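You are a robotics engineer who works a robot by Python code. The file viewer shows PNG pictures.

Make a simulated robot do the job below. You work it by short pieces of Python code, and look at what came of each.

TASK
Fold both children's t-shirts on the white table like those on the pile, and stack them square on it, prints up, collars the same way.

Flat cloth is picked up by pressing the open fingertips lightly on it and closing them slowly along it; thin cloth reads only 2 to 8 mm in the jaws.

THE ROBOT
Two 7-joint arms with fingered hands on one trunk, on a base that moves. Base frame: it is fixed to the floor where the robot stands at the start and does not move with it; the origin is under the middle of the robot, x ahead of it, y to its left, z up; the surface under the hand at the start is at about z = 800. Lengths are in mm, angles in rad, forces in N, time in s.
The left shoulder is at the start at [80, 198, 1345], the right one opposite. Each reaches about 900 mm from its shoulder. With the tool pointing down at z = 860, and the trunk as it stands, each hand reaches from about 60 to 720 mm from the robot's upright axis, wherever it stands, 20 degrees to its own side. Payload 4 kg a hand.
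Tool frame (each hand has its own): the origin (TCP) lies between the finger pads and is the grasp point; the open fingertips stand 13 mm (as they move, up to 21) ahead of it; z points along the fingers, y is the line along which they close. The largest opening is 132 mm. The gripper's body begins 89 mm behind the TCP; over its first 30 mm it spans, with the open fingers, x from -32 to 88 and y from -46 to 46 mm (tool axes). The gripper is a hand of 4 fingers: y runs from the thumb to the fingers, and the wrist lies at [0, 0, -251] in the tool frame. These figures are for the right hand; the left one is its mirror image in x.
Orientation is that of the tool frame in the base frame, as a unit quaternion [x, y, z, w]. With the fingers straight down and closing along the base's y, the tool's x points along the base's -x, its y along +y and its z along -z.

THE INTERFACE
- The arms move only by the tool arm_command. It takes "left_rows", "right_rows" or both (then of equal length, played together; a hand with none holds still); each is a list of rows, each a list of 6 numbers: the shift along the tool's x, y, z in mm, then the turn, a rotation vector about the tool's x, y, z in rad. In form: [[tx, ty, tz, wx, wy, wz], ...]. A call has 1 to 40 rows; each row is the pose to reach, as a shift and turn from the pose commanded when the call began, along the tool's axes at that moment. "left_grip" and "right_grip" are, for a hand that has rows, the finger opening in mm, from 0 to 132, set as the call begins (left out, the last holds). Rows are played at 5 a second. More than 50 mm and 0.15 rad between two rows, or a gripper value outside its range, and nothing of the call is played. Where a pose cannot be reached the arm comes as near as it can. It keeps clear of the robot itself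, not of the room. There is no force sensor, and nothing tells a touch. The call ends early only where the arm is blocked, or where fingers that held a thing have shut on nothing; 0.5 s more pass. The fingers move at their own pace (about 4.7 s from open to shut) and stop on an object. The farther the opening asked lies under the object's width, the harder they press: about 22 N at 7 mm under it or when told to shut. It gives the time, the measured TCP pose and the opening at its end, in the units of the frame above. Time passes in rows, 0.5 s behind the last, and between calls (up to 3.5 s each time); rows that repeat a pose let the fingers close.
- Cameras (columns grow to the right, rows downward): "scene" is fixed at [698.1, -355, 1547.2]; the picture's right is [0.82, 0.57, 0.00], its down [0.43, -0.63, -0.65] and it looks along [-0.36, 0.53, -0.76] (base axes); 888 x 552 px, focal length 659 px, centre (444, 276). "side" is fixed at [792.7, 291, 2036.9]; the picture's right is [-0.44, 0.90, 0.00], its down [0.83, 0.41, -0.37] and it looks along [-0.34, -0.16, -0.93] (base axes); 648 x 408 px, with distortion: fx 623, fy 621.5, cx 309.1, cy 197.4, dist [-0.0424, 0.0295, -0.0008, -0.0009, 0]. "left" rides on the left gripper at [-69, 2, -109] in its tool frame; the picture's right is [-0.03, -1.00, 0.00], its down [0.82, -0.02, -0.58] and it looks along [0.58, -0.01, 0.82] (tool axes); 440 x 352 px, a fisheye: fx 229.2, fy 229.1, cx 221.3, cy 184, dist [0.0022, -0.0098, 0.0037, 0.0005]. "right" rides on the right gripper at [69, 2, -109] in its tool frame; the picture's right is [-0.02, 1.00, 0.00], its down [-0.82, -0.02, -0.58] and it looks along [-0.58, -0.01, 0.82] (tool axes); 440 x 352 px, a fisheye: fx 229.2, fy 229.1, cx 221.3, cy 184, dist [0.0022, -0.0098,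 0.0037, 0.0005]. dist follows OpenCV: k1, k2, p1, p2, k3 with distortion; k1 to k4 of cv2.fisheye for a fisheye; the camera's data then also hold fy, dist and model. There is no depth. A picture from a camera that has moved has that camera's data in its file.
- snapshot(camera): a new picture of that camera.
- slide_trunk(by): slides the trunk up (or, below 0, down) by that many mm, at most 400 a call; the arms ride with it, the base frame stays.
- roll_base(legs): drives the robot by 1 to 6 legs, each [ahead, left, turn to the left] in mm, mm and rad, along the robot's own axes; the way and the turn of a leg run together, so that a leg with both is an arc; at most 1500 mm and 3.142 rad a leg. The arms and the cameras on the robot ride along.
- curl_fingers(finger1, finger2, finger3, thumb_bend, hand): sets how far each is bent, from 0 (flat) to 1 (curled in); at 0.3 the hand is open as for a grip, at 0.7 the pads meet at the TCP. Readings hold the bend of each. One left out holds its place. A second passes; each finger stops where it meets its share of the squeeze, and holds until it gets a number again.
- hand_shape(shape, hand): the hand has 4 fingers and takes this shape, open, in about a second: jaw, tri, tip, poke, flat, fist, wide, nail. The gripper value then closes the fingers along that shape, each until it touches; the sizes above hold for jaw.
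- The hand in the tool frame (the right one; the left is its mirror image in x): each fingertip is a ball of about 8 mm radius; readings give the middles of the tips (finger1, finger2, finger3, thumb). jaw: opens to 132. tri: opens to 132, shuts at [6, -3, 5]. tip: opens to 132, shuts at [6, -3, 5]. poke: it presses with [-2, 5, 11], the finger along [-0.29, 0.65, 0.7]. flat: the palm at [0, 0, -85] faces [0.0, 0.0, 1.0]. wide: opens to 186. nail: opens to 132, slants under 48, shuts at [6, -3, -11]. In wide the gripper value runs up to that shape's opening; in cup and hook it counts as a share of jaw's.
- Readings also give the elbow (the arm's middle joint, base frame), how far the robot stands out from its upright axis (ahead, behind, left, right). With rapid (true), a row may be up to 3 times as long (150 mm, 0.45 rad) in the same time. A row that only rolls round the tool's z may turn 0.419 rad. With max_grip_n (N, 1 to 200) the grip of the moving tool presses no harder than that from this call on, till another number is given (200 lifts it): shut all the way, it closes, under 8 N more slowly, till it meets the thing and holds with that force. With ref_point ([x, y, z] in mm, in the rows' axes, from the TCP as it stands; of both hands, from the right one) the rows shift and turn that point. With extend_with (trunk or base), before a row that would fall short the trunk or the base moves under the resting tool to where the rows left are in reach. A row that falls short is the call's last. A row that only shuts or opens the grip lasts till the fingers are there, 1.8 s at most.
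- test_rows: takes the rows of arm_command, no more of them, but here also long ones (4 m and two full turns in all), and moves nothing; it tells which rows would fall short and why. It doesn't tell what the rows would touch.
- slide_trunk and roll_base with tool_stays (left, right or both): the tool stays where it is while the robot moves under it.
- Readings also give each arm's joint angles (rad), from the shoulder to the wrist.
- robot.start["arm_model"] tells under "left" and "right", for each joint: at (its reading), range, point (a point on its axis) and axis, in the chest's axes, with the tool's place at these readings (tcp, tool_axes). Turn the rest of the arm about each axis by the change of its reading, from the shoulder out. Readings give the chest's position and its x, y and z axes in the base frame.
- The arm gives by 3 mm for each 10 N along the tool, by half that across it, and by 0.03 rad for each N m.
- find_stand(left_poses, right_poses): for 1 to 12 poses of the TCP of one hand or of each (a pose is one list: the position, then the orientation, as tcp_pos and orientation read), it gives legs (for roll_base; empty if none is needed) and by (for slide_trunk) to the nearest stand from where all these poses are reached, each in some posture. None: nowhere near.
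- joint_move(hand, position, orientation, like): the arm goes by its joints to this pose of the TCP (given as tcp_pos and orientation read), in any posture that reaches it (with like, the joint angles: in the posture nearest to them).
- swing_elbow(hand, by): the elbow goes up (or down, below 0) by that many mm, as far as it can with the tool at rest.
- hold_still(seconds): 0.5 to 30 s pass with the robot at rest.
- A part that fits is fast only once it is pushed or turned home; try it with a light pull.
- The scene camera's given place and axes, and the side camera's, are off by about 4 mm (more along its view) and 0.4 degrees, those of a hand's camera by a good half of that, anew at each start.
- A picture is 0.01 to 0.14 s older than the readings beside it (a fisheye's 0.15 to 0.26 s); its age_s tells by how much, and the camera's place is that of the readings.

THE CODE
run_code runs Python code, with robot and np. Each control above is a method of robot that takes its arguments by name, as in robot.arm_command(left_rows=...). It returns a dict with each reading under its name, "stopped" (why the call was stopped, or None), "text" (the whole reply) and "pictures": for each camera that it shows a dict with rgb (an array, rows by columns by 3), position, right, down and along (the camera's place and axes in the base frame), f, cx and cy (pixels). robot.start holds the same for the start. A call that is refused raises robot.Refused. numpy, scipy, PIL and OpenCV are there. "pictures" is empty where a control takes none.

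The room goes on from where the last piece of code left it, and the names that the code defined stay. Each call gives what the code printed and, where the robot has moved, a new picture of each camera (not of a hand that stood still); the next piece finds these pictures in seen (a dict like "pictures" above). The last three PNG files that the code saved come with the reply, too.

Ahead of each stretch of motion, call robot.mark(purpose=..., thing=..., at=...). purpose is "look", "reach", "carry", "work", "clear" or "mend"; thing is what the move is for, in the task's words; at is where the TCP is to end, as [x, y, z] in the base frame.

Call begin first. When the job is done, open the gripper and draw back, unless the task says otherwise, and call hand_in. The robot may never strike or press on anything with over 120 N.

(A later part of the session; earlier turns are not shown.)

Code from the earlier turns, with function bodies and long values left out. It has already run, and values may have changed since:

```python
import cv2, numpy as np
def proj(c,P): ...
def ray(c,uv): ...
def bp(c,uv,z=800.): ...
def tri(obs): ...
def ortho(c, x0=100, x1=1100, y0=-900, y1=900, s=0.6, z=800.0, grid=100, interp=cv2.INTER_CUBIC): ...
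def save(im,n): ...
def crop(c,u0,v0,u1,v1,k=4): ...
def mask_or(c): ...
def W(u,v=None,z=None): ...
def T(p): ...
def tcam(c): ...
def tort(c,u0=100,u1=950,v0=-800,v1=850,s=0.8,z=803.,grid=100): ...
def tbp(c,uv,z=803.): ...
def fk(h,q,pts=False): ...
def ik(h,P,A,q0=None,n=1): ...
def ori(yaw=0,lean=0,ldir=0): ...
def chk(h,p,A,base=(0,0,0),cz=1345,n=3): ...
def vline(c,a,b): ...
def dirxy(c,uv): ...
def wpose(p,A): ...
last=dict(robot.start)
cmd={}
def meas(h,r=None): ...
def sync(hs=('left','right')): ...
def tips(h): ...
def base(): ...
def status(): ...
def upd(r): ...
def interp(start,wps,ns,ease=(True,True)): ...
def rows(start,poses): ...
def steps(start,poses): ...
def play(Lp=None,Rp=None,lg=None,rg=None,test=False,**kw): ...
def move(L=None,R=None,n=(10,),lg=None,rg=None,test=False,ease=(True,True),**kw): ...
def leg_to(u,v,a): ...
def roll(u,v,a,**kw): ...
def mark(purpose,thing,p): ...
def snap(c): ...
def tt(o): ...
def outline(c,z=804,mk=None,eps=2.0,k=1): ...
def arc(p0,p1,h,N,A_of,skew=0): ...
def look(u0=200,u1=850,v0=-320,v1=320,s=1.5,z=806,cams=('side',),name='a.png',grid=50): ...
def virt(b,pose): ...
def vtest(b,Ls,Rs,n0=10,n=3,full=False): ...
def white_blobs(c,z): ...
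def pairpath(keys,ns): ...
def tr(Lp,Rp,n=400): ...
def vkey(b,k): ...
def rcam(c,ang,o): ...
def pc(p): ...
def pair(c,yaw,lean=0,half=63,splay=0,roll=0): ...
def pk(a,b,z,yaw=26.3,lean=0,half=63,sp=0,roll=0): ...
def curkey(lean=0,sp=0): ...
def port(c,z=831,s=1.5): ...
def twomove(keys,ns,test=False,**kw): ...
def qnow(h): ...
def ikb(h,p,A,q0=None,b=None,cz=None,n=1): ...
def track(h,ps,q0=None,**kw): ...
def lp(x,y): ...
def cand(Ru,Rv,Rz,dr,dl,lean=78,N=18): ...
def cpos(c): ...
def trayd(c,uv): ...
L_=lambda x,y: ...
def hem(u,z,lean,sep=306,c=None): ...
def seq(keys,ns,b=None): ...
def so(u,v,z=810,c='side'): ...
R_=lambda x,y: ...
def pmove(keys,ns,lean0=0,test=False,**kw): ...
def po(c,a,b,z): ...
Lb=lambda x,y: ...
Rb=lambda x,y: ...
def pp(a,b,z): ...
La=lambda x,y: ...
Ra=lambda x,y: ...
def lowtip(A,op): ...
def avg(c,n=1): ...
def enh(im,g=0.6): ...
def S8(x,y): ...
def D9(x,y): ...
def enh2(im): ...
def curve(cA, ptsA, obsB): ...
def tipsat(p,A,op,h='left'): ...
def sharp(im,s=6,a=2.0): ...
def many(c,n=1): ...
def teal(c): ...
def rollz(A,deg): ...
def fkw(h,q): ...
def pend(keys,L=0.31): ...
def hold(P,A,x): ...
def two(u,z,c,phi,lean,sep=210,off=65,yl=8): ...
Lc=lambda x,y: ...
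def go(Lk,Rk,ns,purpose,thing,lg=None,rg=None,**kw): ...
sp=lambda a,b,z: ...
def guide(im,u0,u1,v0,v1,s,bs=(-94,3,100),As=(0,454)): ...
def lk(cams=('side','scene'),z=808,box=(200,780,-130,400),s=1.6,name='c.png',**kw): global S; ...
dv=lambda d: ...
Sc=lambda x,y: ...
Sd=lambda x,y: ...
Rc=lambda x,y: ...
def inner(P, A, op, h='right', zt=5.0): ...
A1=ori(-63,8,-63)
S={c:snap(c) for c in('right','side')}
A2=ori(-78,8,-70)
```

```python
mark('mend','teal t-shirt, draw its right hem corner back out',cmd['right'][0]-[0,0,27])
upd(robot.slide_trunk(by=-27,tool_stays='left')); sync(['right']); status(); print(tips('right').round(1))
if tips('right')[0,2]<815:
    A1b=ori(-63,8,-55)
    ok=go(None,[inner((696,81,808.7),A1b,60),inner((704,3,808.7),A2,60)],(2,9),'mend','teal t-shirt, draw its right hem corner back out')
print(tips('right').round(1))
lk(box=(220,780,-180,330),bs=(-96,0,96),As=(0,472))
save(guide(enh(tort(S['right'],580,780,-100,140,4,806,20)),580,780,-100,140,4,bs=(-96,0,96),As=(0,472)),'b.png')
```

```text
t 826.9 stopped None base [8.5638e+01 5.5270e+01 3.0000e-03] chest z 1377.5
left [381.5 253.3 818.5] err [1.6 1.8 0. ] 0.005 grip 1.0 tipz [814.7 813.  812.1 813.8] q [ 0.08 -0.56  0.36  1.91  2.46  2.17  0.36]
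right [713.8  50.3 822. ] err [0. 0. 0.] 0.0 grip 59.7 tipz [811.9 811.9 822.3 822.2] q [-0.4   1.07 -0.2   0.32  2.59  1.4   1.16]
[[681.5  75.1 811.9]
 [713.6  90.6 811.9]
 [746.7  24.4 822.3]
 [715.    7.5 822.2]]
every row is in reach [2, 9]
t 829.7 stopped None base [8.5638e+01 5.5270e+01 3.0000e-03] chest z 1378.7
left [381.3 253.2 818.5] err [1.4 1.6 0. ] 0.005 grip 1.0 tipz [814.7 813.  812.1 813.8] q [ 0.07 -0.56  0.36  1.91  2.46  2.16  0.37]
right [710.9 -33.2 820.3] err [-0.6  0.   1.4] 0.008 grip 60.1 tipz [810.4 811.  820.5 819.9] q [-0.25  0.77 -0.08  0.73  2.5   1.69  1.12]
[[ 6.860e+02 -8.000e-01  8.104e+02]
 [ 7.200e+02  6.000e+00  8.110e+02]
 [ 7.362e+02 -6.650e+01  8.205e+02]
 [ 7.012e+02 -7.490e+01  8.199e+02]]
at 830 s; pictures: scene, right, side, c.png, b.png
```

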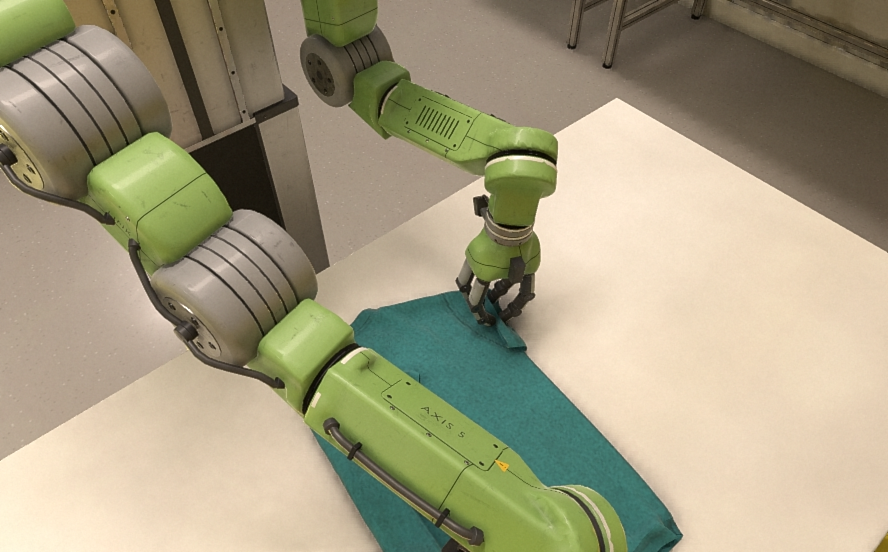

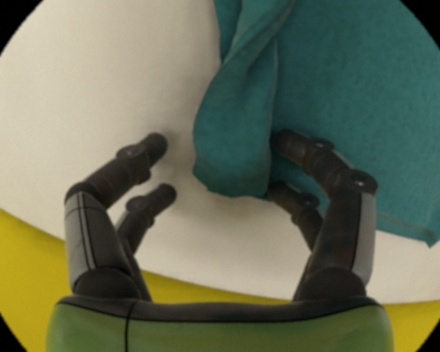

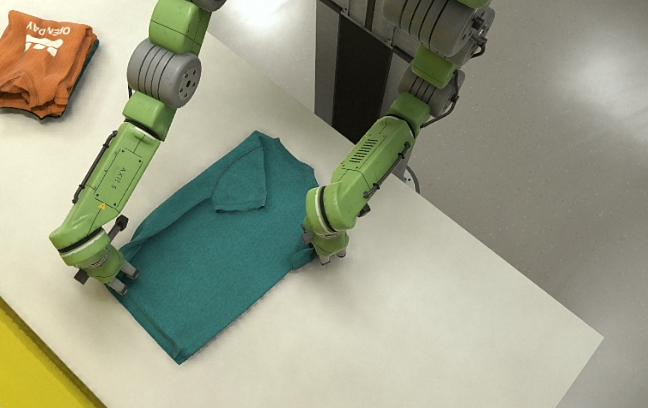

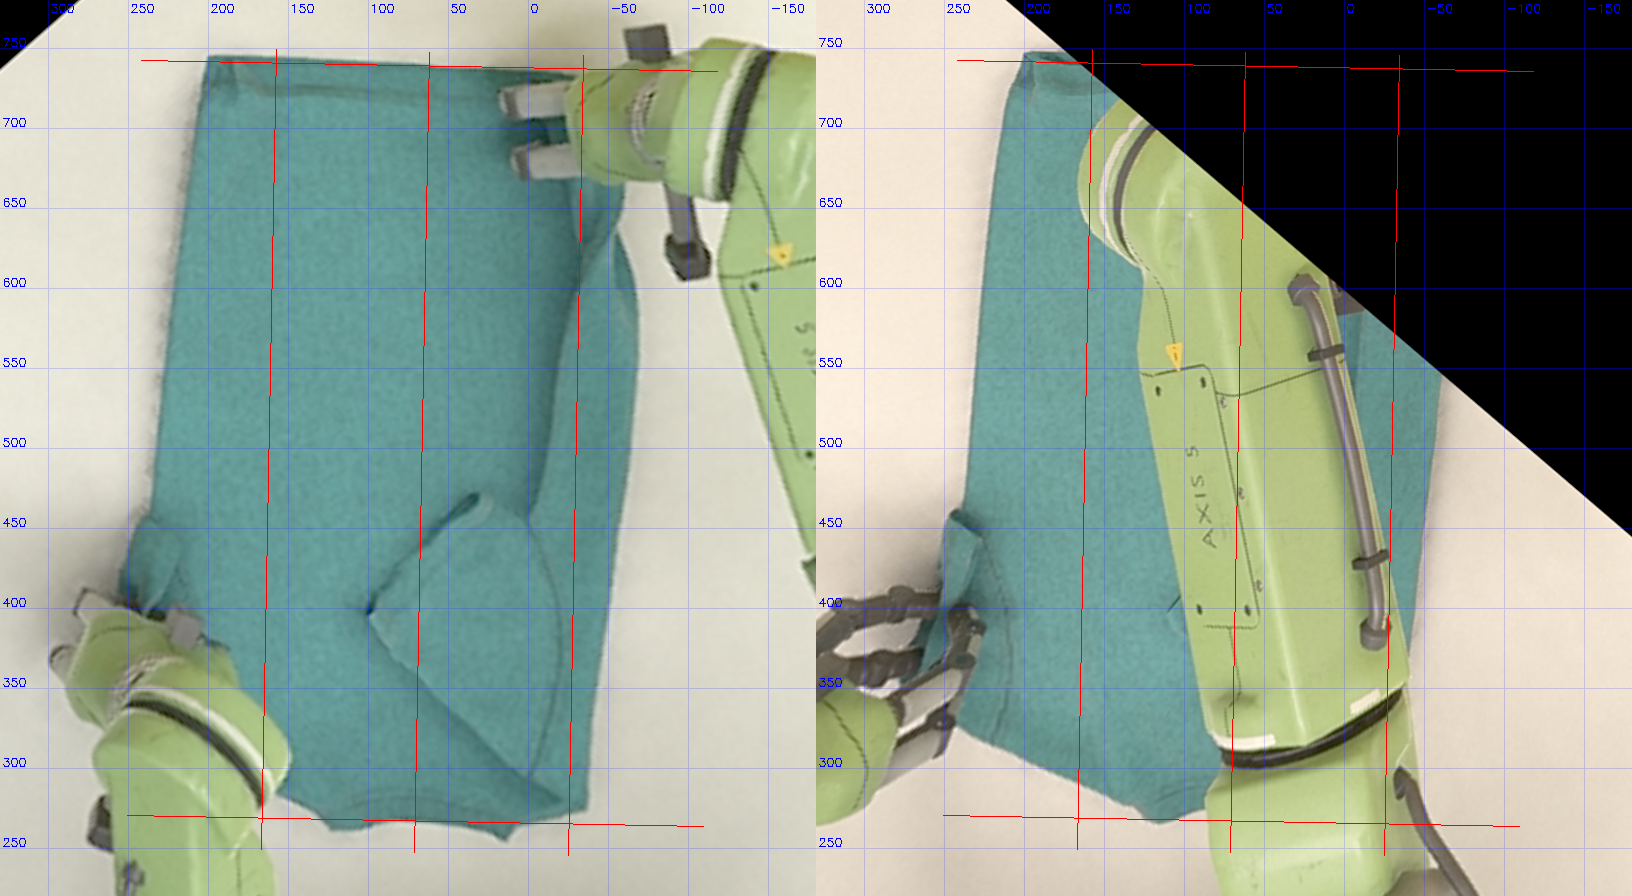

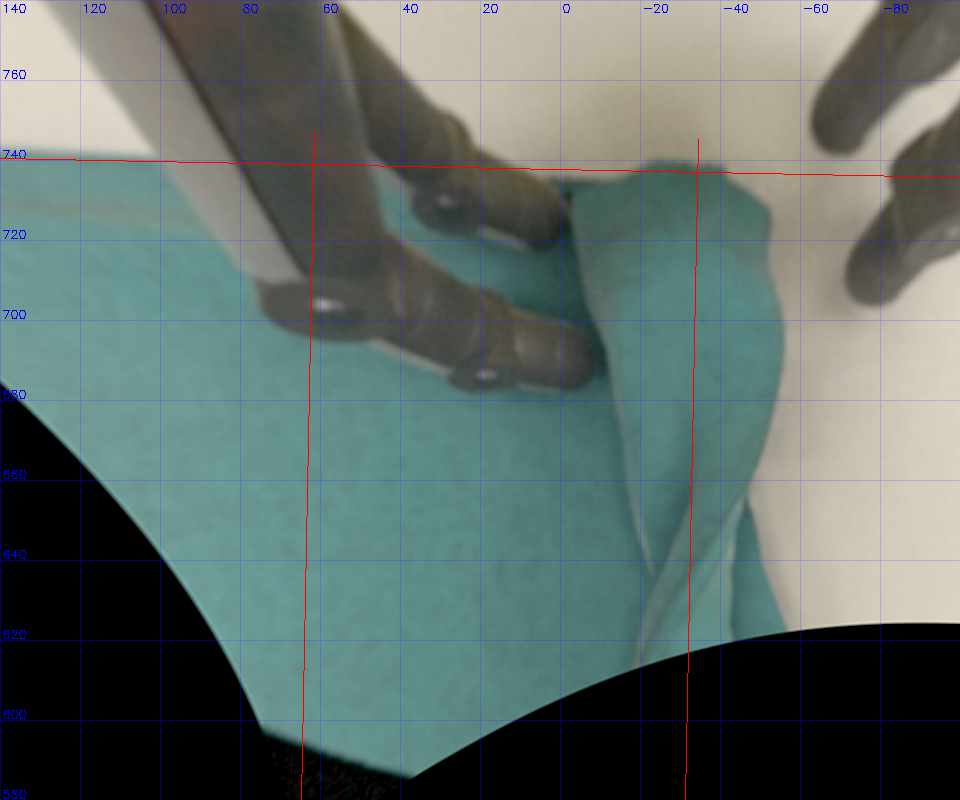

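```python
def ctr(P,A): return (np.array(P,float)-A@np.array([0,0,5.]),A)
Rk=[ctr((702,-35,843),ori(-82,7,95)),ctr((690,-50,843),ori(-90,28,88)),ctr((686,-51,830),ori(-93,40,87))]
print(tipsat(*Rk[-1],40).round(1))
go(None,Rk,(3,4,3),'mend','teal t-shirt, the edge of its right hem corner',rg=40)
print(tips('right').round(1))
S={c:snap(c) for c in('right','side')}
save(sharp(enh(crop(S['right'],110,40,330,240,4.5)),4,.6)[::-1,::-1],'a.png')
save(sharp(enh(tort(S['side'],560,780,-130,70,4,820,20)),4,.6),'b.png')
```

```text
[[669.1 -28.6 848. ]
 [705.1 -30.5 848. ]
 [702.9 -73.4 812. ]
 [666.9 -71.5 812. ]]
right hand would fall short: row 6, 7, 8, 9, 10 (row 6: joint 5 at its end (1 is at the shoulder); short by 4.0 mm and 0.07 rad [3, 4, 3]
[[ 6.860e+02 -8.000e-01  8.104e+02]
 [ 7.200e+02  6.000e+00  8.110e+02]
 [ 7.362e+02 -6.650e+01  8.205e+02]
 [ 7.012e+02 -7.490e+01  8.199e+02]]
at 830 s; pictures: scene, side, a.png, b.png
```

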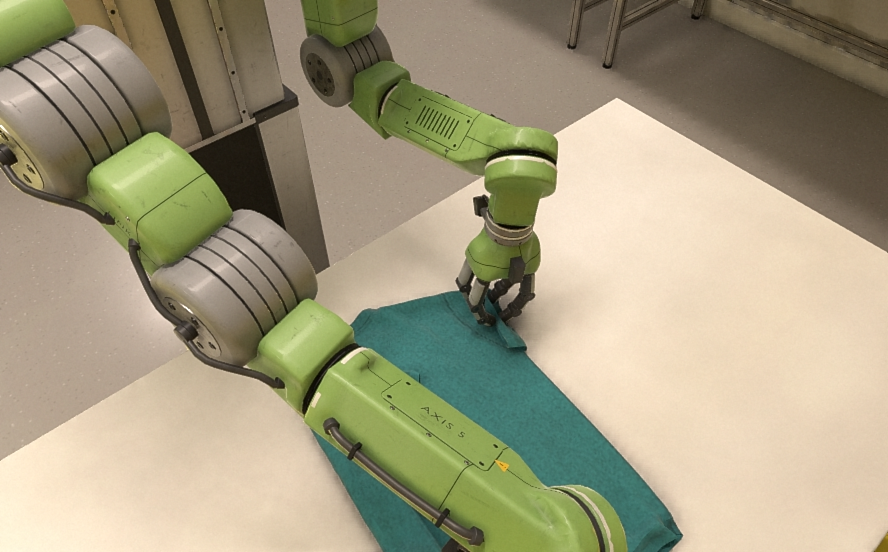

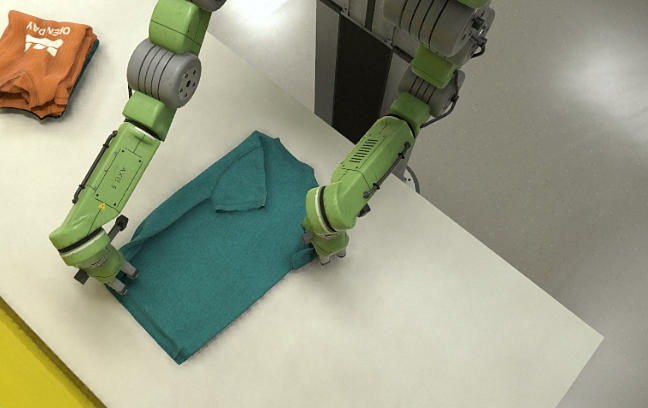

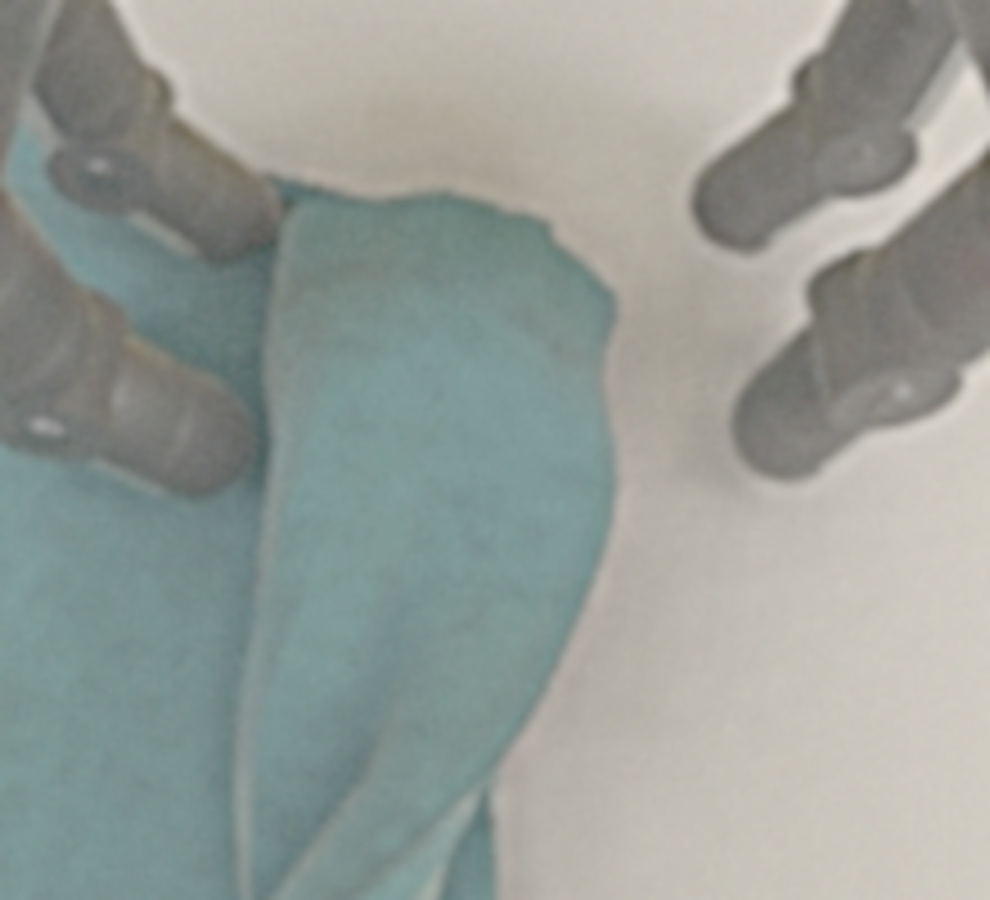

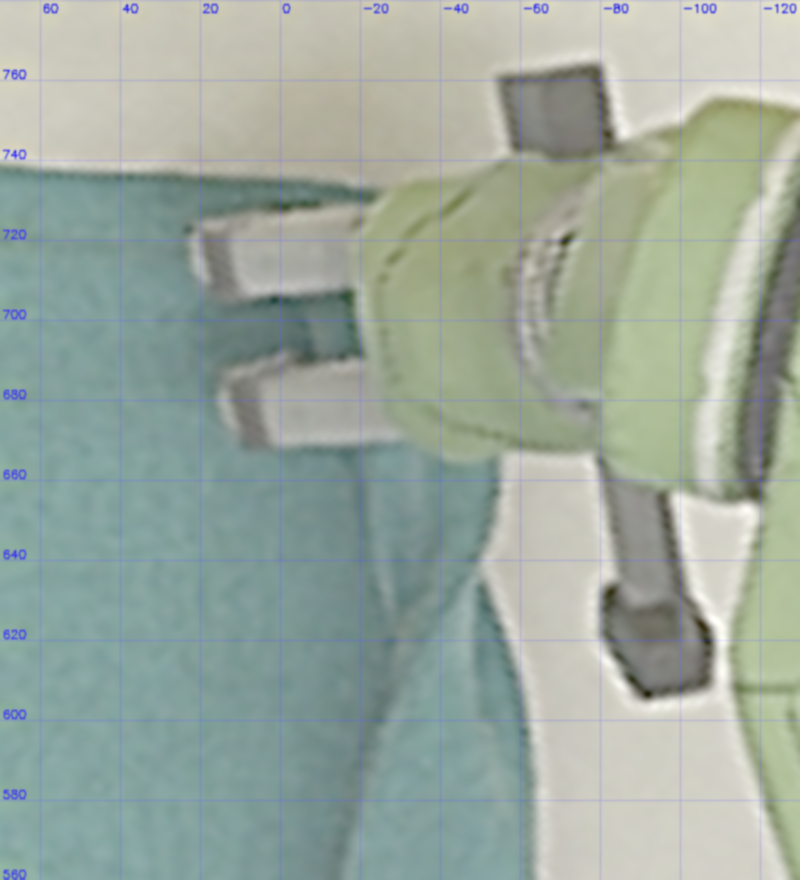

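```python
print(robot.start['arm_model']['right'] if 0 else [ (j['range']) for j in robot.start['arm_model']['right']['joints']] if 'joints' in robot.start['arm_model']['right'] else robot.start['arm_model']['right'].keys())
for lean in (22,26,30,35,40):
  for ld in (87,70):
    Rk=[ctr((702,-35,843),ori(-82,7,95)),ctr((690,-50,843),ori(-90,lean*.7,ld)),ctr((686,-51,830),ori(-93,lean,ld))]
    Rp=interp(cmd['right'],Rk,(3,4,3))
    print(lean,ld,tr([cmd['left']]*10,Rp)[:140])
r=robot.test_rows(right_rows=rows(cmd['right'],interp(cmd['right'],[ctr((702,-35,843),ori(-82,7,95)),ctr((686,-51,830),ori(-93,38,87))],(3,7)))); print(r['text'])
```

```text
dict_keys(['at', 'range', 'point', 'axis', 'slides', 'tcp', 'tool_axes'])
22 87 right hand would fall short: row 9, 10 (row 9: joint 5 at its end (1 is at the shoulder); short by 4.0 mm and 0.035 rad
22 70 right hand would fall short: row 9, 10 (row 9: joint 5 at its end (1 is at the shoulder); short by 4.0 mm and 0.035 rad
26 87 right hand would fall short: row 9, 10 (row 9: joint 5 at its end (1 is at the shoulder); short by 9.0 mm and 0.087 rad
26 70 right hand would fall short: row 8, 9, 10 (row 8: joint 5 at its end (1 is at the shoulder); short by 3.0 mm and 0.052 rad
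30 87 right hand would fall short: row 8, 9, 10 (row 8: joint 5 at its end (1 is at the shoulder); short by 5.0 mm and 0.087 rad
30 70 right hand would fall short: row 8, 9, 10 (row 8: joint 5 at its end (1 is at the shoulder); short by 5.0 mm and 0.105 rad
35 87 right hand would fall short: row 7, 8, 9, 10 (row 7: joint 5 at its end (1 is at the shoulder); short by 5.0 mm and 0.105 rad
35 70 right hand would fall short: row 7, 8, 9, 10 (row 7: joint 5 at its end (1 is at the shoulder); short by 5.0 mm and 0.105 rad
40 87 right hand would fall short: row 6, 7, 8, 9, 10 (row 6: joint 5 at its end (1 is at the shoulder); short by 4.0 mm and 0.07 rad
40 70 right hand would fall short: row 6, 7, 8, 9, 10 (row 6: joint 5 at its end (1 is at the shoulder); short by 5.0 mm and 0.087 rad
right hand would fall short: row 6, 7, 8, 9, 10 (row 6: joint 5 at its end (1 is at the shoulder); short by 4.0 mm and 0.087 rad; another posture of the arm reaches the last pose; with extend_with the robot looks for a place from which the rows are in reach)
right fingertips at the last pose, as now bent (base frame): [[641.0, -193.0, 854.0], [676.0, -204.0, 854.0], [657.0, -261.0, 807.0], [623.0, -250.0, 807.0]]
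at 830 s; pictures: scene, side
```

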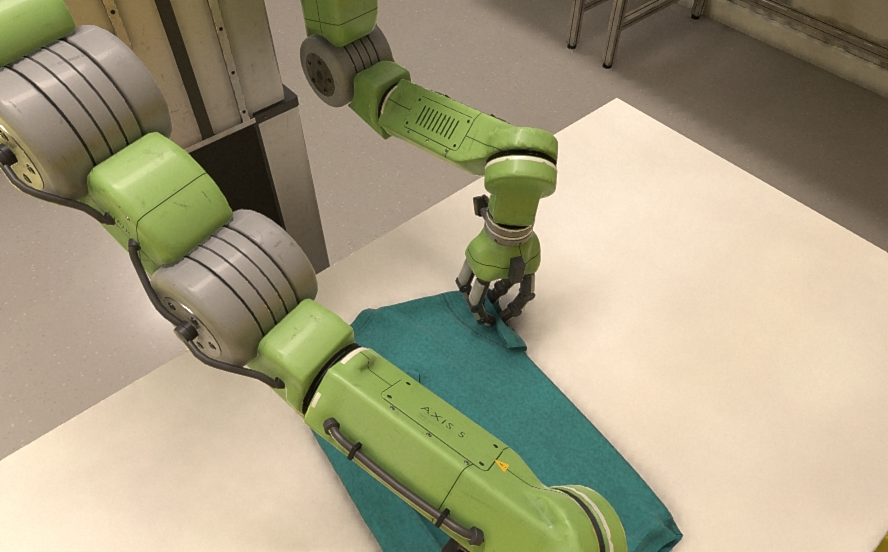

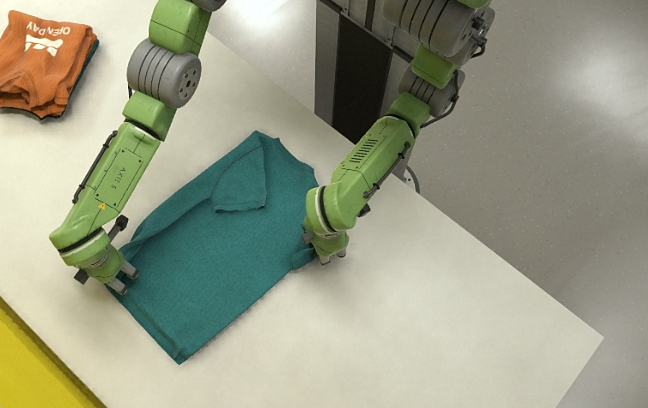

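```python
print(np.round(robot.start['arm_model']['right']['range'],2), last['right_elbow'])
for lean in (25,30,36):
  for ns in ((4,6,4),(5,10,8),(6,16,14)):
    Rk=[ctr((702,-35,843),ori(-82,7,95)),ctr((690,-50,843),ori(-90,lean*.7,87)),ctr((686,-51,830),ori(-93,lean,87))]
    Rp=interp(cmd['right'],Rk,ns)
    print(lean,ns,tr([cmd['left']]*sum(ns),Rp)[:170])
```

```text
[[-1.87  1.87]
 [-1.15  2.16]
 [-0.45  1.66]
 [ 0.03  2.57]
 [-2.86  2.86]
 [-2.86  2.86]
 [-3.    3.  ]] [378.0, -181.0, 1152.0]
25 (4, 6, 4) right hand would fall short: row 12, 13, 14 (row 12: joint 5 at its end (1 is at the shoulder); short by 5.0 mm and 0.052 rad
25 (5, 10, 8) right hand would fall short: row 19, 20, 21, 22, 23 (row 19: joint 5 at its end (1 is at the shoulder); short by 5.0 mm and 0.052 rad
25 (6, 16, 14) right hand would fall short: row 28, 29, 30, 31, 32, 33, 34, 35, 36 (row 28: joint 5 at its end (1 is at the shoulder); short by 5.0 mm and 0.035 rad
30 (4, 6, 4) right hand would fall short: row 11, 12, 13, 14 (row 11: joint 5 at its end (1 is at the shoulder); short by 4.0 mm and 0.07 rad
30 (5, 10, 8) right hand would fall short: row 17, 18, 19, 20, 21, 22, 23 (row 17: joint 5 at its end (1 is at the shoulder); short by 4.0 mm and 0.07 rad
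30 (6, 16, 14) right hand would fall short: row 25, 26, 27, 28, 29, 30, 31, 32, 33, 34, 35, 36 (row 25: joint 5 at its end (1 is at the shoulder); short by 4.0 mm and 0.07 rad
36 (4, 6, 4) right hand would fall short: row 9, 10, 11, 12, 13, 14 (row 9: joint 5 at its end (1 is at the shoulder); short by 3.0 mm and 0.052 rad
36 (5, 10, 8) right hand would fall short: row 13, 14, 15, 16, 17, 18, 19, 20, 21, 22, 23 (row 13: joint 5 at its end (1 is at the shoulder); short by 3.0 mm and 0.052 rad
36 (6, 16, 14) right hand would fall short: row 19, 20, 21, 22, 23, 24, 25, 26, 27, 28, 29, 30, 31, 32, 33, 34, 35, 36 (row 19: joint 5 at its end (1 is at the shoulder); short by 3.0 m
at 830 s; pictures: scene, side
```

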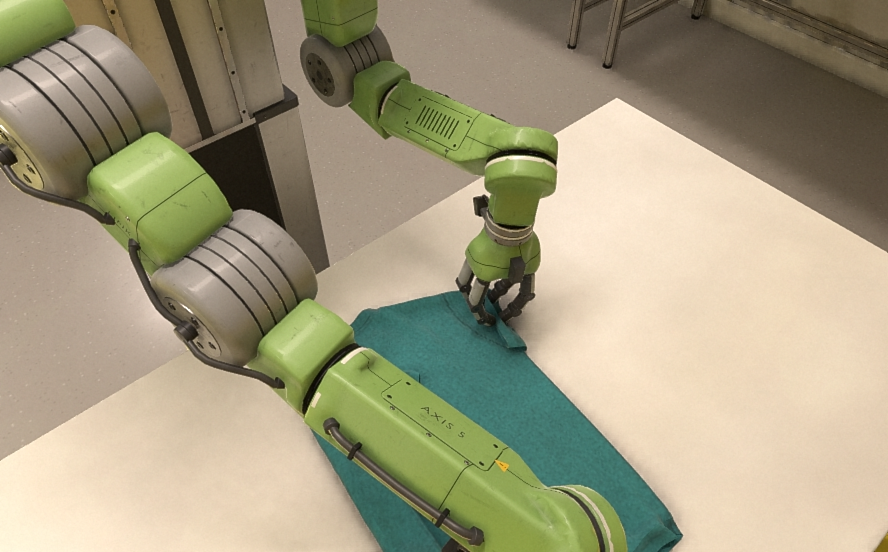

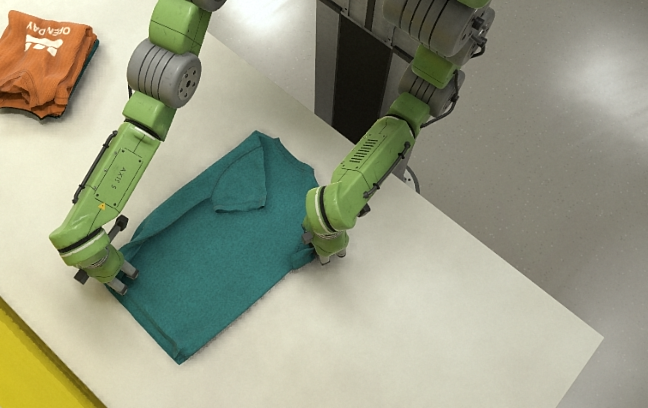

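```python
go(None,[ctr((700,-38,846),ori(-84,10,92))],(4,),'mend','teal t-shirt, the edge of its right hem corner',rg=44)
upd(robot.swing_elbow(hand='right',by=45)); status(); print(last['right_elbow'])
for lean in (38,33,28):
    Rk=[ctr((690,-51,843),ori(-90,lean*.75,88)),ctr((686,-52,830),ori(-93,lean,87))]
    t_=tr([cmd['left']]*7,interp(cmd['right'],Rk,(4,3))); print(lean,t_[:120])
    if t_.startswith('every'):
        go(None,Rk,(4,3),'mend','teal t-shirt, the edge of its right hem corner',rg=40); break
print(tips('right').round(1))
S={c:snap(c) for c in('right','side')}
save(sharp(enh(crop(S['right'],110,40,330,240,4.5)),4,.6)[::-1,::-1],'a.png')
save(sharp(enh(tort(S['side'],560,780,-130,70,4,820,20)),4,.6),'b.png')
```

```text
every row is in reach [4]
t 831.5 stopped None base [8.5638e+01 5.5270e+01 3.0000e-03] chest z 1378.7
left [381.5 252.8 818.5] err [1.6 1.3 0. ] 0.005 grip 1.0 tipz [814.7 813.  812.1 813.8] q [ 0.08 -0.56  0.36  1.91  2.46  2.16  0.37]
right [699.3 -39.5 850.6] err [-0.8 -0.6 -0.3] 0.007 grip 42.2 tipz [850.5 849.7 840.8 839.3] q [-0.11  0.62  0.02  0.94  2.69  1.92  0.95]
t 832.8 stopped None base [8.5638e+01 5.5270e+01 3.0000e-03] chest z 1381.5
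left [381.1 252.8 818.4] err [ 1.2  1.2 -0.1] 0.005 grip 1.0 tipz [814.6 812.9 812.  813.7] q [ 0.08 -0.56  0.35  1.9   2.47  2.15  0.38]
right [699.9 -39.4 850.6] err [-0.2 -0.6 -0.3] 0.007 grip 42.2 tipz [850.5 849.7 840.8 839.3] q [-0.11  0.63  0.02  0.93  2.7   1.9   0.96]
[353.0, -214.0, 1134.0]
38 right hand would fall short: row 3, 4, 5, 6, 7 (row 3: joint 5 at its end (1 is at the shoulder); short by 4.0 mm and 0.
33 right hand would fall short: row 4, 5, 6, 7 (row 4: joint 5 at its end (1 is at the shoulder); short by 6.0 mm and 0.105
28 right hand would fall short: row 5, 6, 7 (row 5: joint 5 at its end (1 is at the shoulder); short by 6.0 mm and 0.087 ra
[[678.3 -11.5 850.5]
 [714.4  -7.1 849.7]
 [721.2 -65.3 840.8]
 [684.9 -69.6 839.3]]
at 833 s; pictures: scene, right, side, a.png, b.png
```

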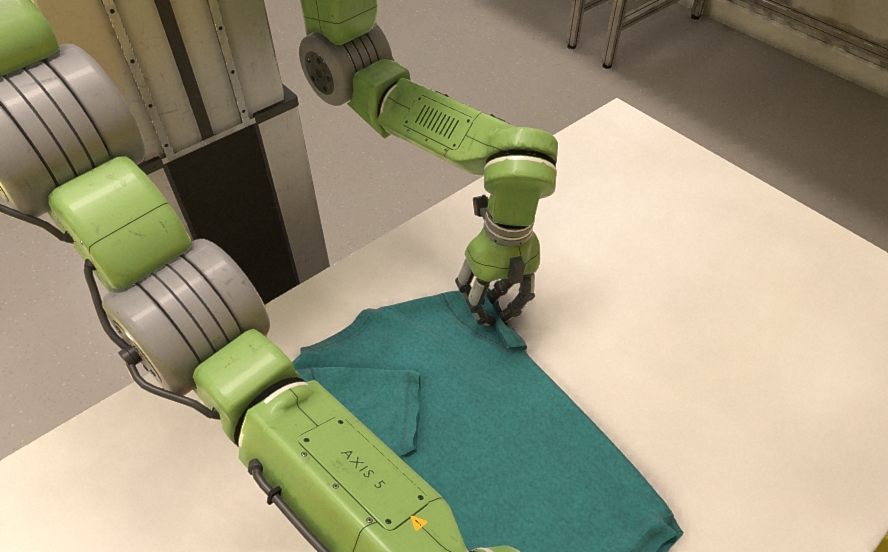

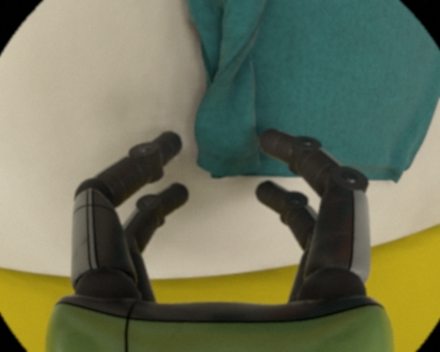

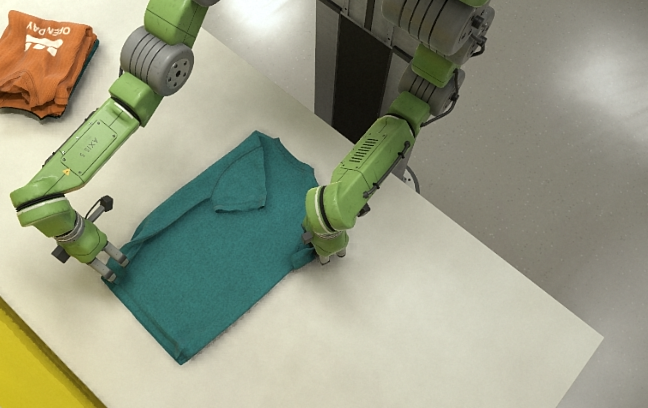

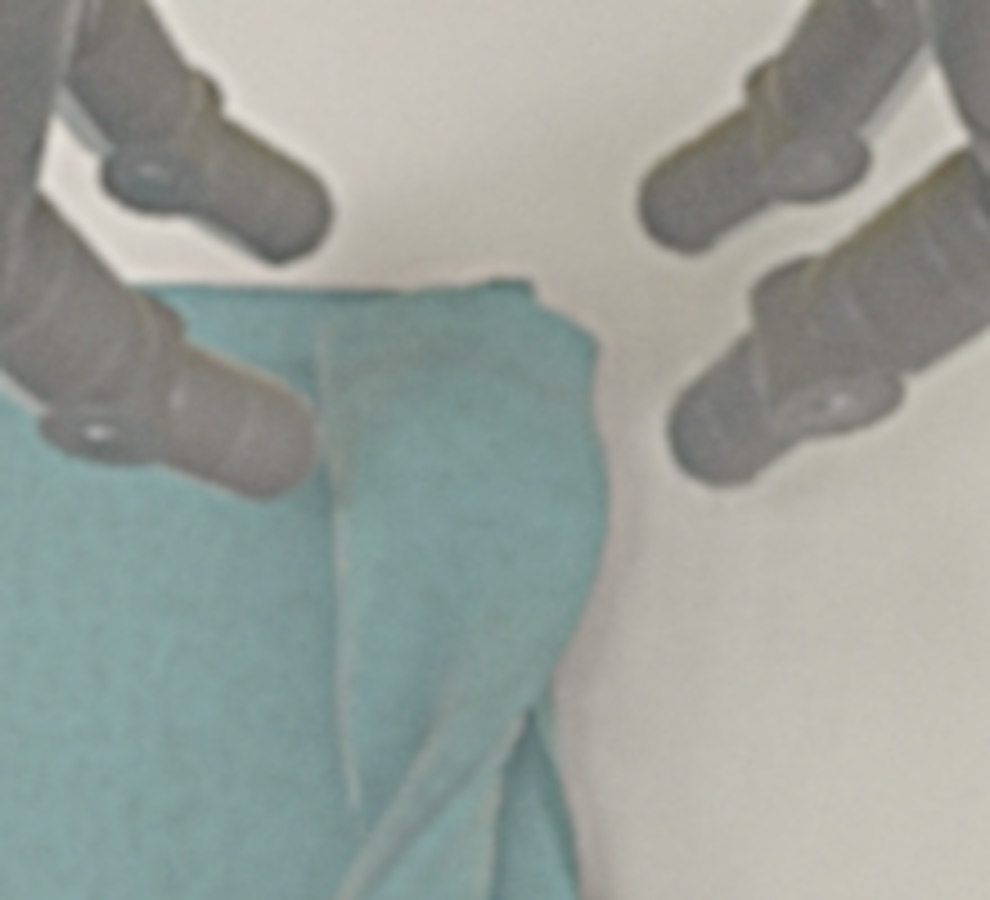

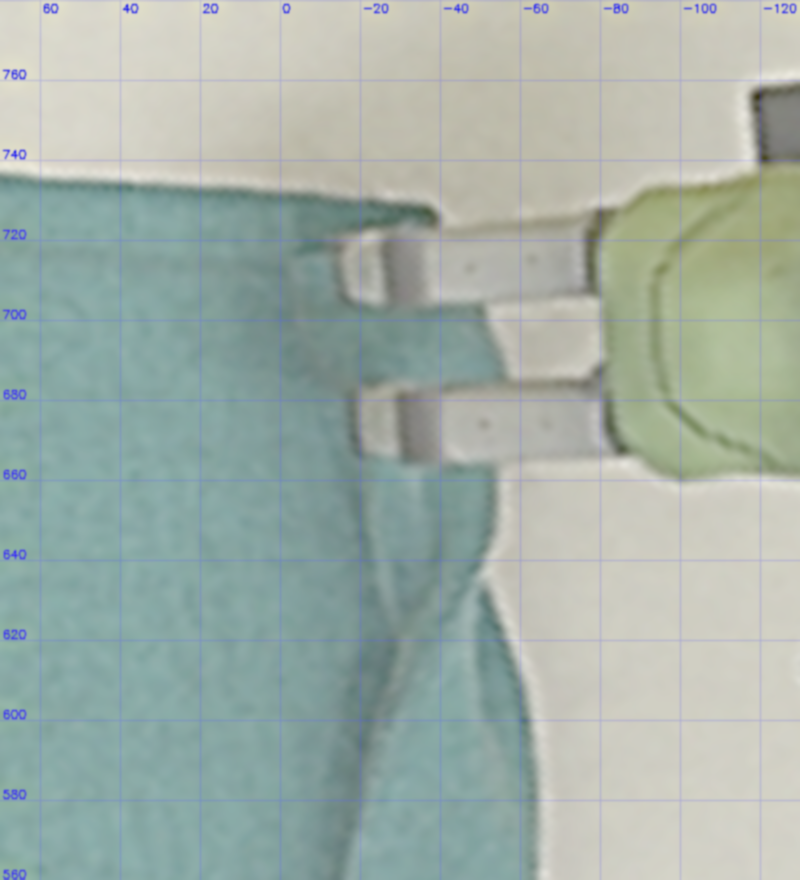

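```python
print(last['text'][-500:])
# current view pixel coords (crop flipped): px = 330 - X/4.5 , py = 240 - Y/4.5
def pxx(X,Y): return (330-X/4.5,240-Y/4.5)
for nm,(X,Y) in dict(corner=(598,350),edge=(608,490),x=(535,708),crease=(322,318),basec=(530,283)).items():
    print(nm,[tbp(S['right'],pxx(X,Y),z).round().tolist() for z in(805,815,825,835)])
print(S['right']['position'])
```

```text
right_bend: [0.57, 0.57, 0.57, 0.57]
right_fingertips: [[18.4, 29.7, 5.0], [-17.9, 29.9, 6.2], [-18.3, -29.3, 5.1], [18.3, -29.8, 6.2]]
right_joint angles: [-0.108, 0.628, 0.021, 0.927, 2.7, 1.901, 0.958]
right_elbow: [353.0, -214.0, 1134.0]
trunk travel left (down, up): [-788.0, 52.0]
robot x, y, heading: [97.0, 31.3, -0.258]
stands out: [670.0, 280.0, 280.0, 280.0]
chest position: [102.9, 32.3, 1381.5]
chest axes: [[0.9663, -0.2574, -0.0019], [0.2574, 0.9663, -0.0001], [0.0019, -0.0003, 1.0]]
corner [[[720.0, -50.0, 805.0]], [[714.0, -51.0, 815.0]], [[709.0, -52.0, 825.0]], [[703.0, -53.0, 835.0]]]
edge [[[694.0, -52.0, 805.0]], [[690.0, -53.0, 815.0]], [[686.0, -54.0, 825.0]], [[682.0, -55.0, 835.0]]]
x [[[659.0, -43.0, 805.0]], [[657.0, -44.0, 815.0]], [[656.0, -46.0, 825.0]], [[654.0, -47.0, 835.0]]]
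crease [[[728.0, 1.0, 805.0]], [[721.0, -3.0, 815.0]], [[715.0, -7.0, 825.0]], [[709.0, -12.0, 835.0]]]
basec [[[734.0, -37.0, 805.0]], [[728.0, -39.0, 815.0]], [[721.0, -41.0, 825.0]], [[714.0, -42.0, 835.0]]]
[ 595.  -225.7  957.8]
at 833 s; pictures: none, as the robot has not moved
```

```python
for lean in (19,17,15):
    Ag=ori(-98,lean,82)
    Rk=[ctr((681,-49,840),ori(-94,lean-2,85)),ctr((676,-48,824),Ag)]
    t_=tr([cmd['left']]*6,interp(cmd['right'],Rk,(3,3))); print(lean,t_[:120])
    if t_.startswith('every'):
        go(None,Rk,(3,3),'mend','teal t-shirt, the edge of its right hem corner',rg=36); break
print(tips('right').round(1))
S={c:snap(c) for c in('right','side')}
save(sharp(enh(crop(S['right'],110,40,330,240,4.5)),4,.6)[::-1,::-1],'a.png')
```

```text
19 right hand would fall short: row 6 (row 6: joint 5 at its end (1 is at the shoulder); short by 5.0 mm and 0.017 rad
17 every row is in reach
every row is in reach [3, 3]
t 834.4 stopped None base [8.5638e+01 5.5270e+01 3.0000e-03] chest z 1381.5
left [381.  252.7 818.4] err [ 1.1  1.1 -0.1] 0.005 grip 1.0 tipz [814.6 812.9 812.  813.7] q [ 0.08 -0.56  0.35  1.9   2.47  2.15  0.38]
right [675.7 -50.3 828.3] err [-0.1 -0.8 -0.5] 0.007 grip 35.6 tipz [831.1 830.7 814.8 815.5] q [-0.03  0.48  0.03  1.07  2.85  1.85  1.15]
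[[661.6 -22.7 831.1]
 [697.5 -26.7 830.7]
 [690.4 -75.4 814.8]
 [654.5 -71.  815.5]]
at 834 s; pictures: scene, right, side, a.png
```

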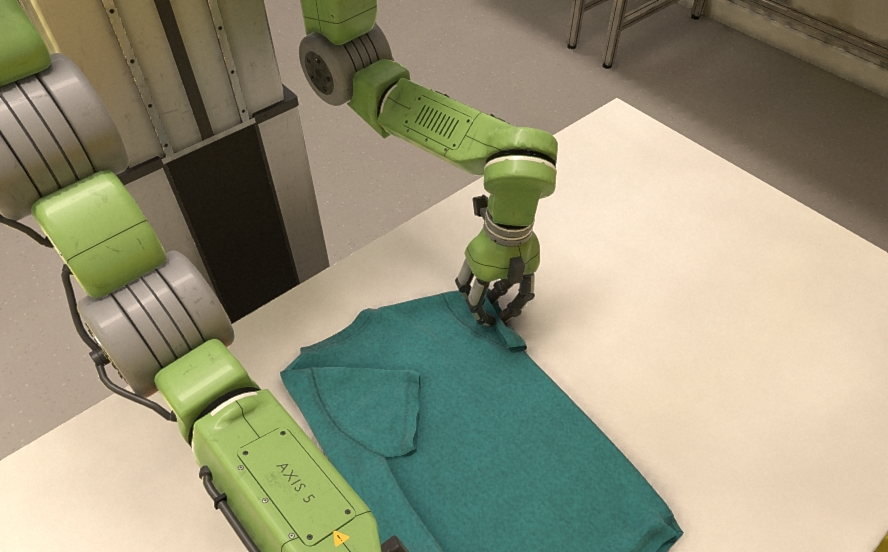

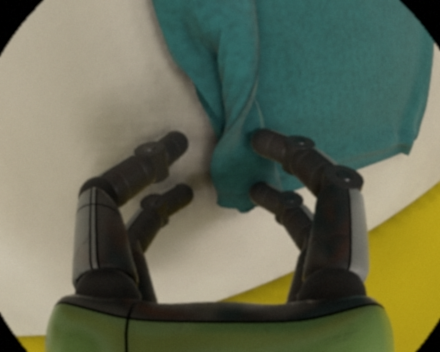

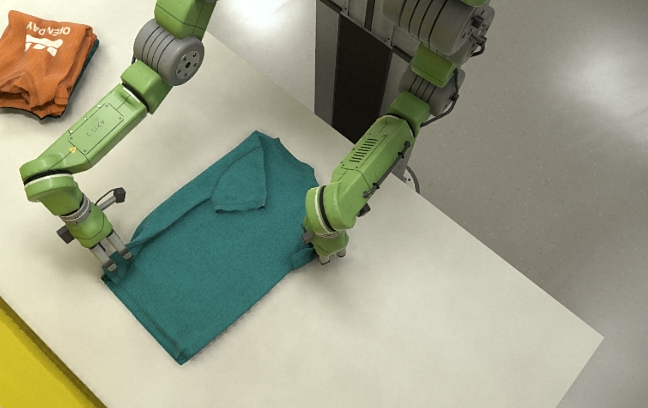

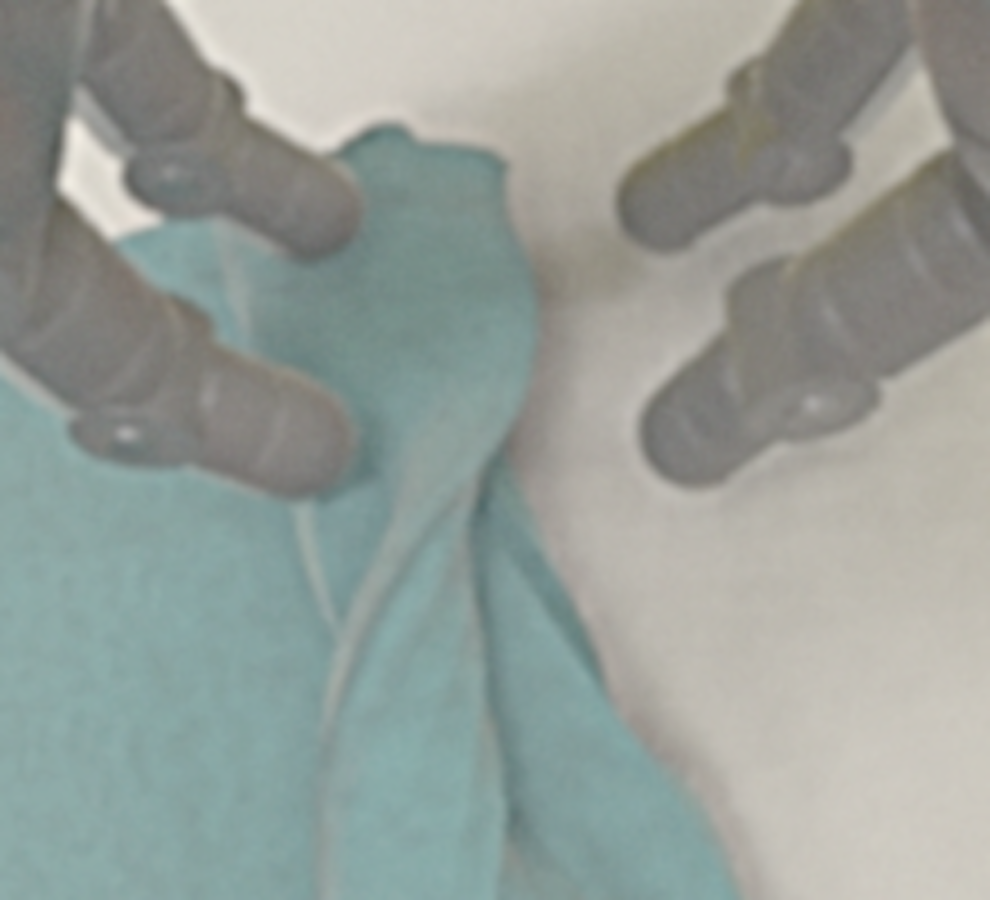

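```python
mark('mend','teal t-shirt, pinch the edge of its right hem corner',(677,-40,833))
k1=ctr((677,-40,823.5),Ag); k2=ctr((677,-40,829),Ag)
move(None,[k1,k2,k2],n=(3,3,2),rg=0,ease=(False,True)); print(last['right_fingertips']); status()
S={c:snap(c) for c in('right','side')}
save(sharp(enh(crop(S['right'],110,40,330,240,4.5)),4,.6)[::-1,::-1],'a.png')
```

```text
[[17.7, 12.5, 7.3], [-18.1, 7.2, 7.1], [-17.6, -8.4, 8.0], [17.8, -5.2, 6.7]]
t 836.4 stopped None base [8.5638e+01 5.5270e+01 3.0000e-03] chest z 1381.5
left [380.9 252.6 818.4] err [ 1.   1.1 -0.1] 0.005 grip 1.0 tipz [814.6 812.9 812.  813.7] q [ 0.08 -0.56  0.35  1.9   2.47  2.15  0.38]
right [676.2 -42.  833.4] err [-0.6 -0.6 -0.4] 0.007 grip 0.0 tipz [830.2 828.7 823.2 825.5] q [-0.05  0.48  0.04  1.08  2.84  1.86  1.16]
at 836 s; pictures: scene, right, side, a.png
```

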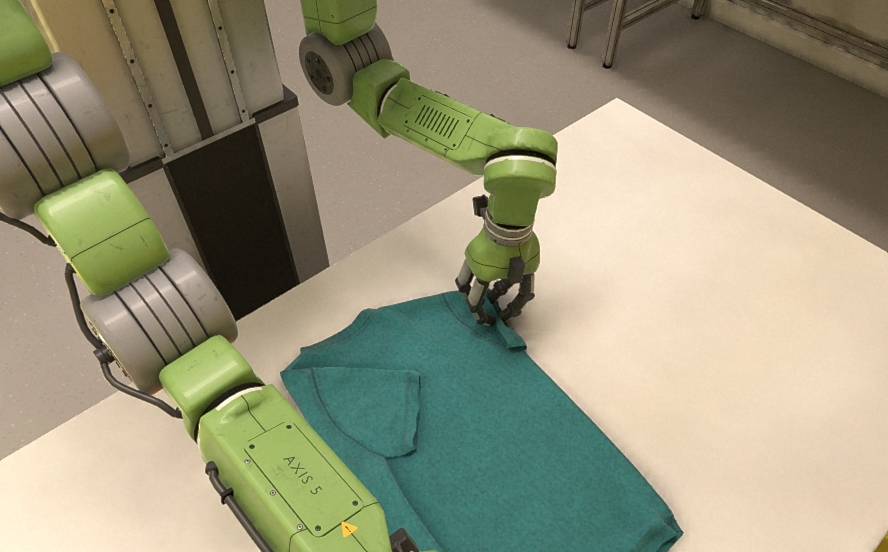

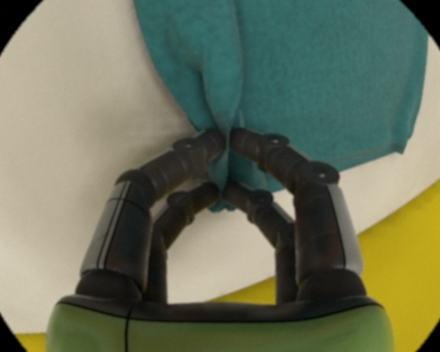

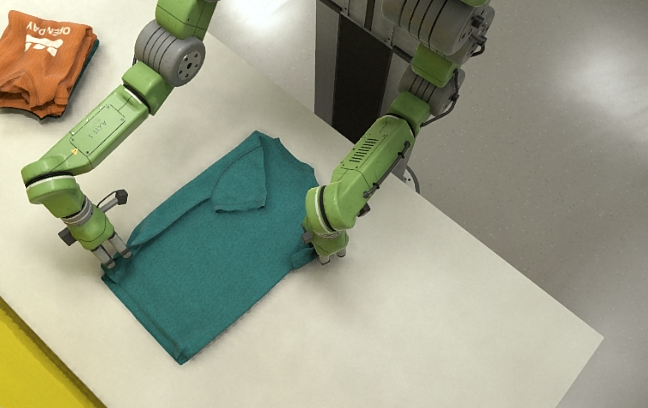

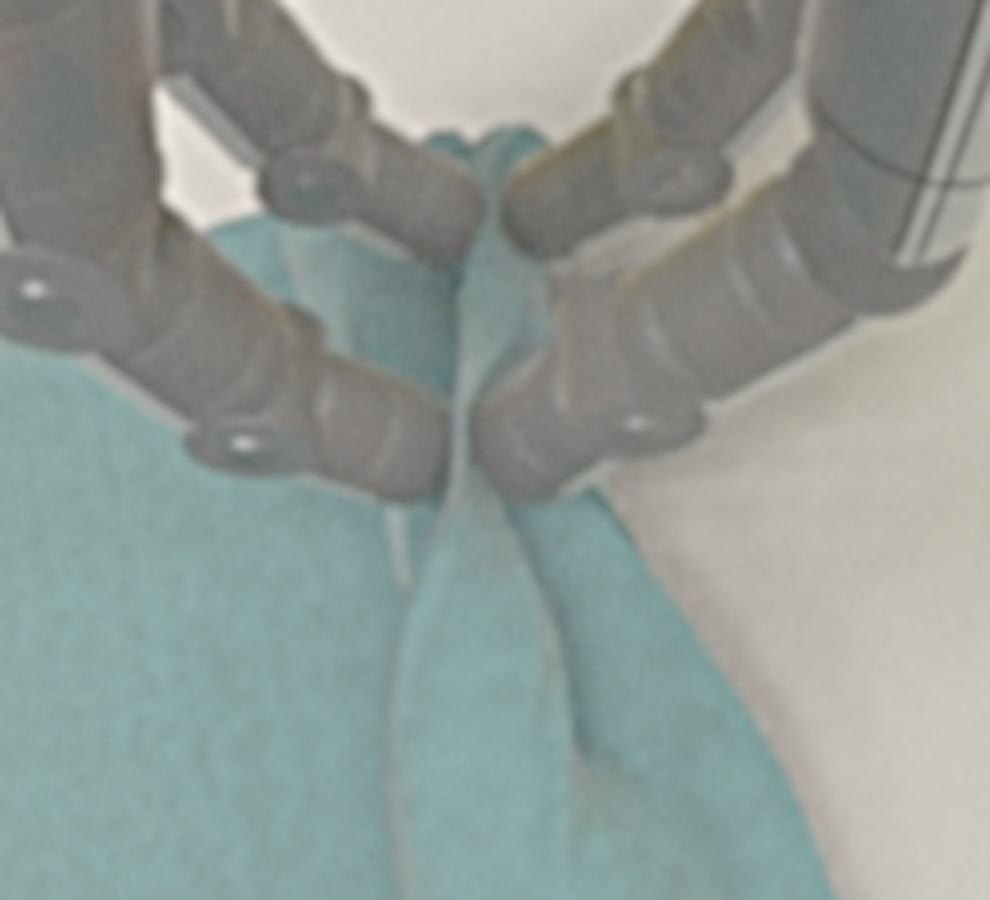

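```python
Rk=[ctr((681,-50,846),ori(-96,14,84)),ctr((686,-60,858),ori(-94,8,70)),ctr((689,-38,860),ori(-93,5,-40)),ctr((689,-16,845),ori(-93,16,-78))]
go(None,Rk,(3,3,3,4),'mend','teal t-shirt, fold its right hem side in')
C=np.array([259,74,0.]); th=np.radians(-4); e_=np.array([np.cos(th),np.sin(th),0]); n_=np.array([-np.sin(th),np.cos(th),0])
lk(box=(220,780,-180,330),bs=(-98,0,96),As=(0,474))
save(sharp(enh(crop(S['right'],110,20,330,240,4.5)),4,.6)[::-1,::-1],'a.png')
save(guide(enh(tort(S['right'],580,780,-100,140,4,806,20)),580,780,-100,140,4,bs=(-98,0,96),As=(0,474)),'b.png')
```

```text
every row is in reach [3, 3, 3, 4]
t 839.4 stopped None base [8.5638e+01 5.5270e+01 3.0000e-03] chest z 1381.5
left [380.9 253.  818.4] err [ 1.   1.4 -0.1] 0.005 grip 1.0 tipz [814.6 812.9 812.  813.7] q [ 0.07 -0.56  0.35  1.9   2.47  2.15  0.38]
right [688.3 -15.2 850. ] err [-0.4 -0.5  0.2] 0.006 grip 0.0 tipz [840.5 843.3 847.3 842.7] q [-0.36  0.66  0.02  0.86  2.25  1.92  1.36]
at 840 s; pictures: scene, right, side, c.png, a.png, b.png
```

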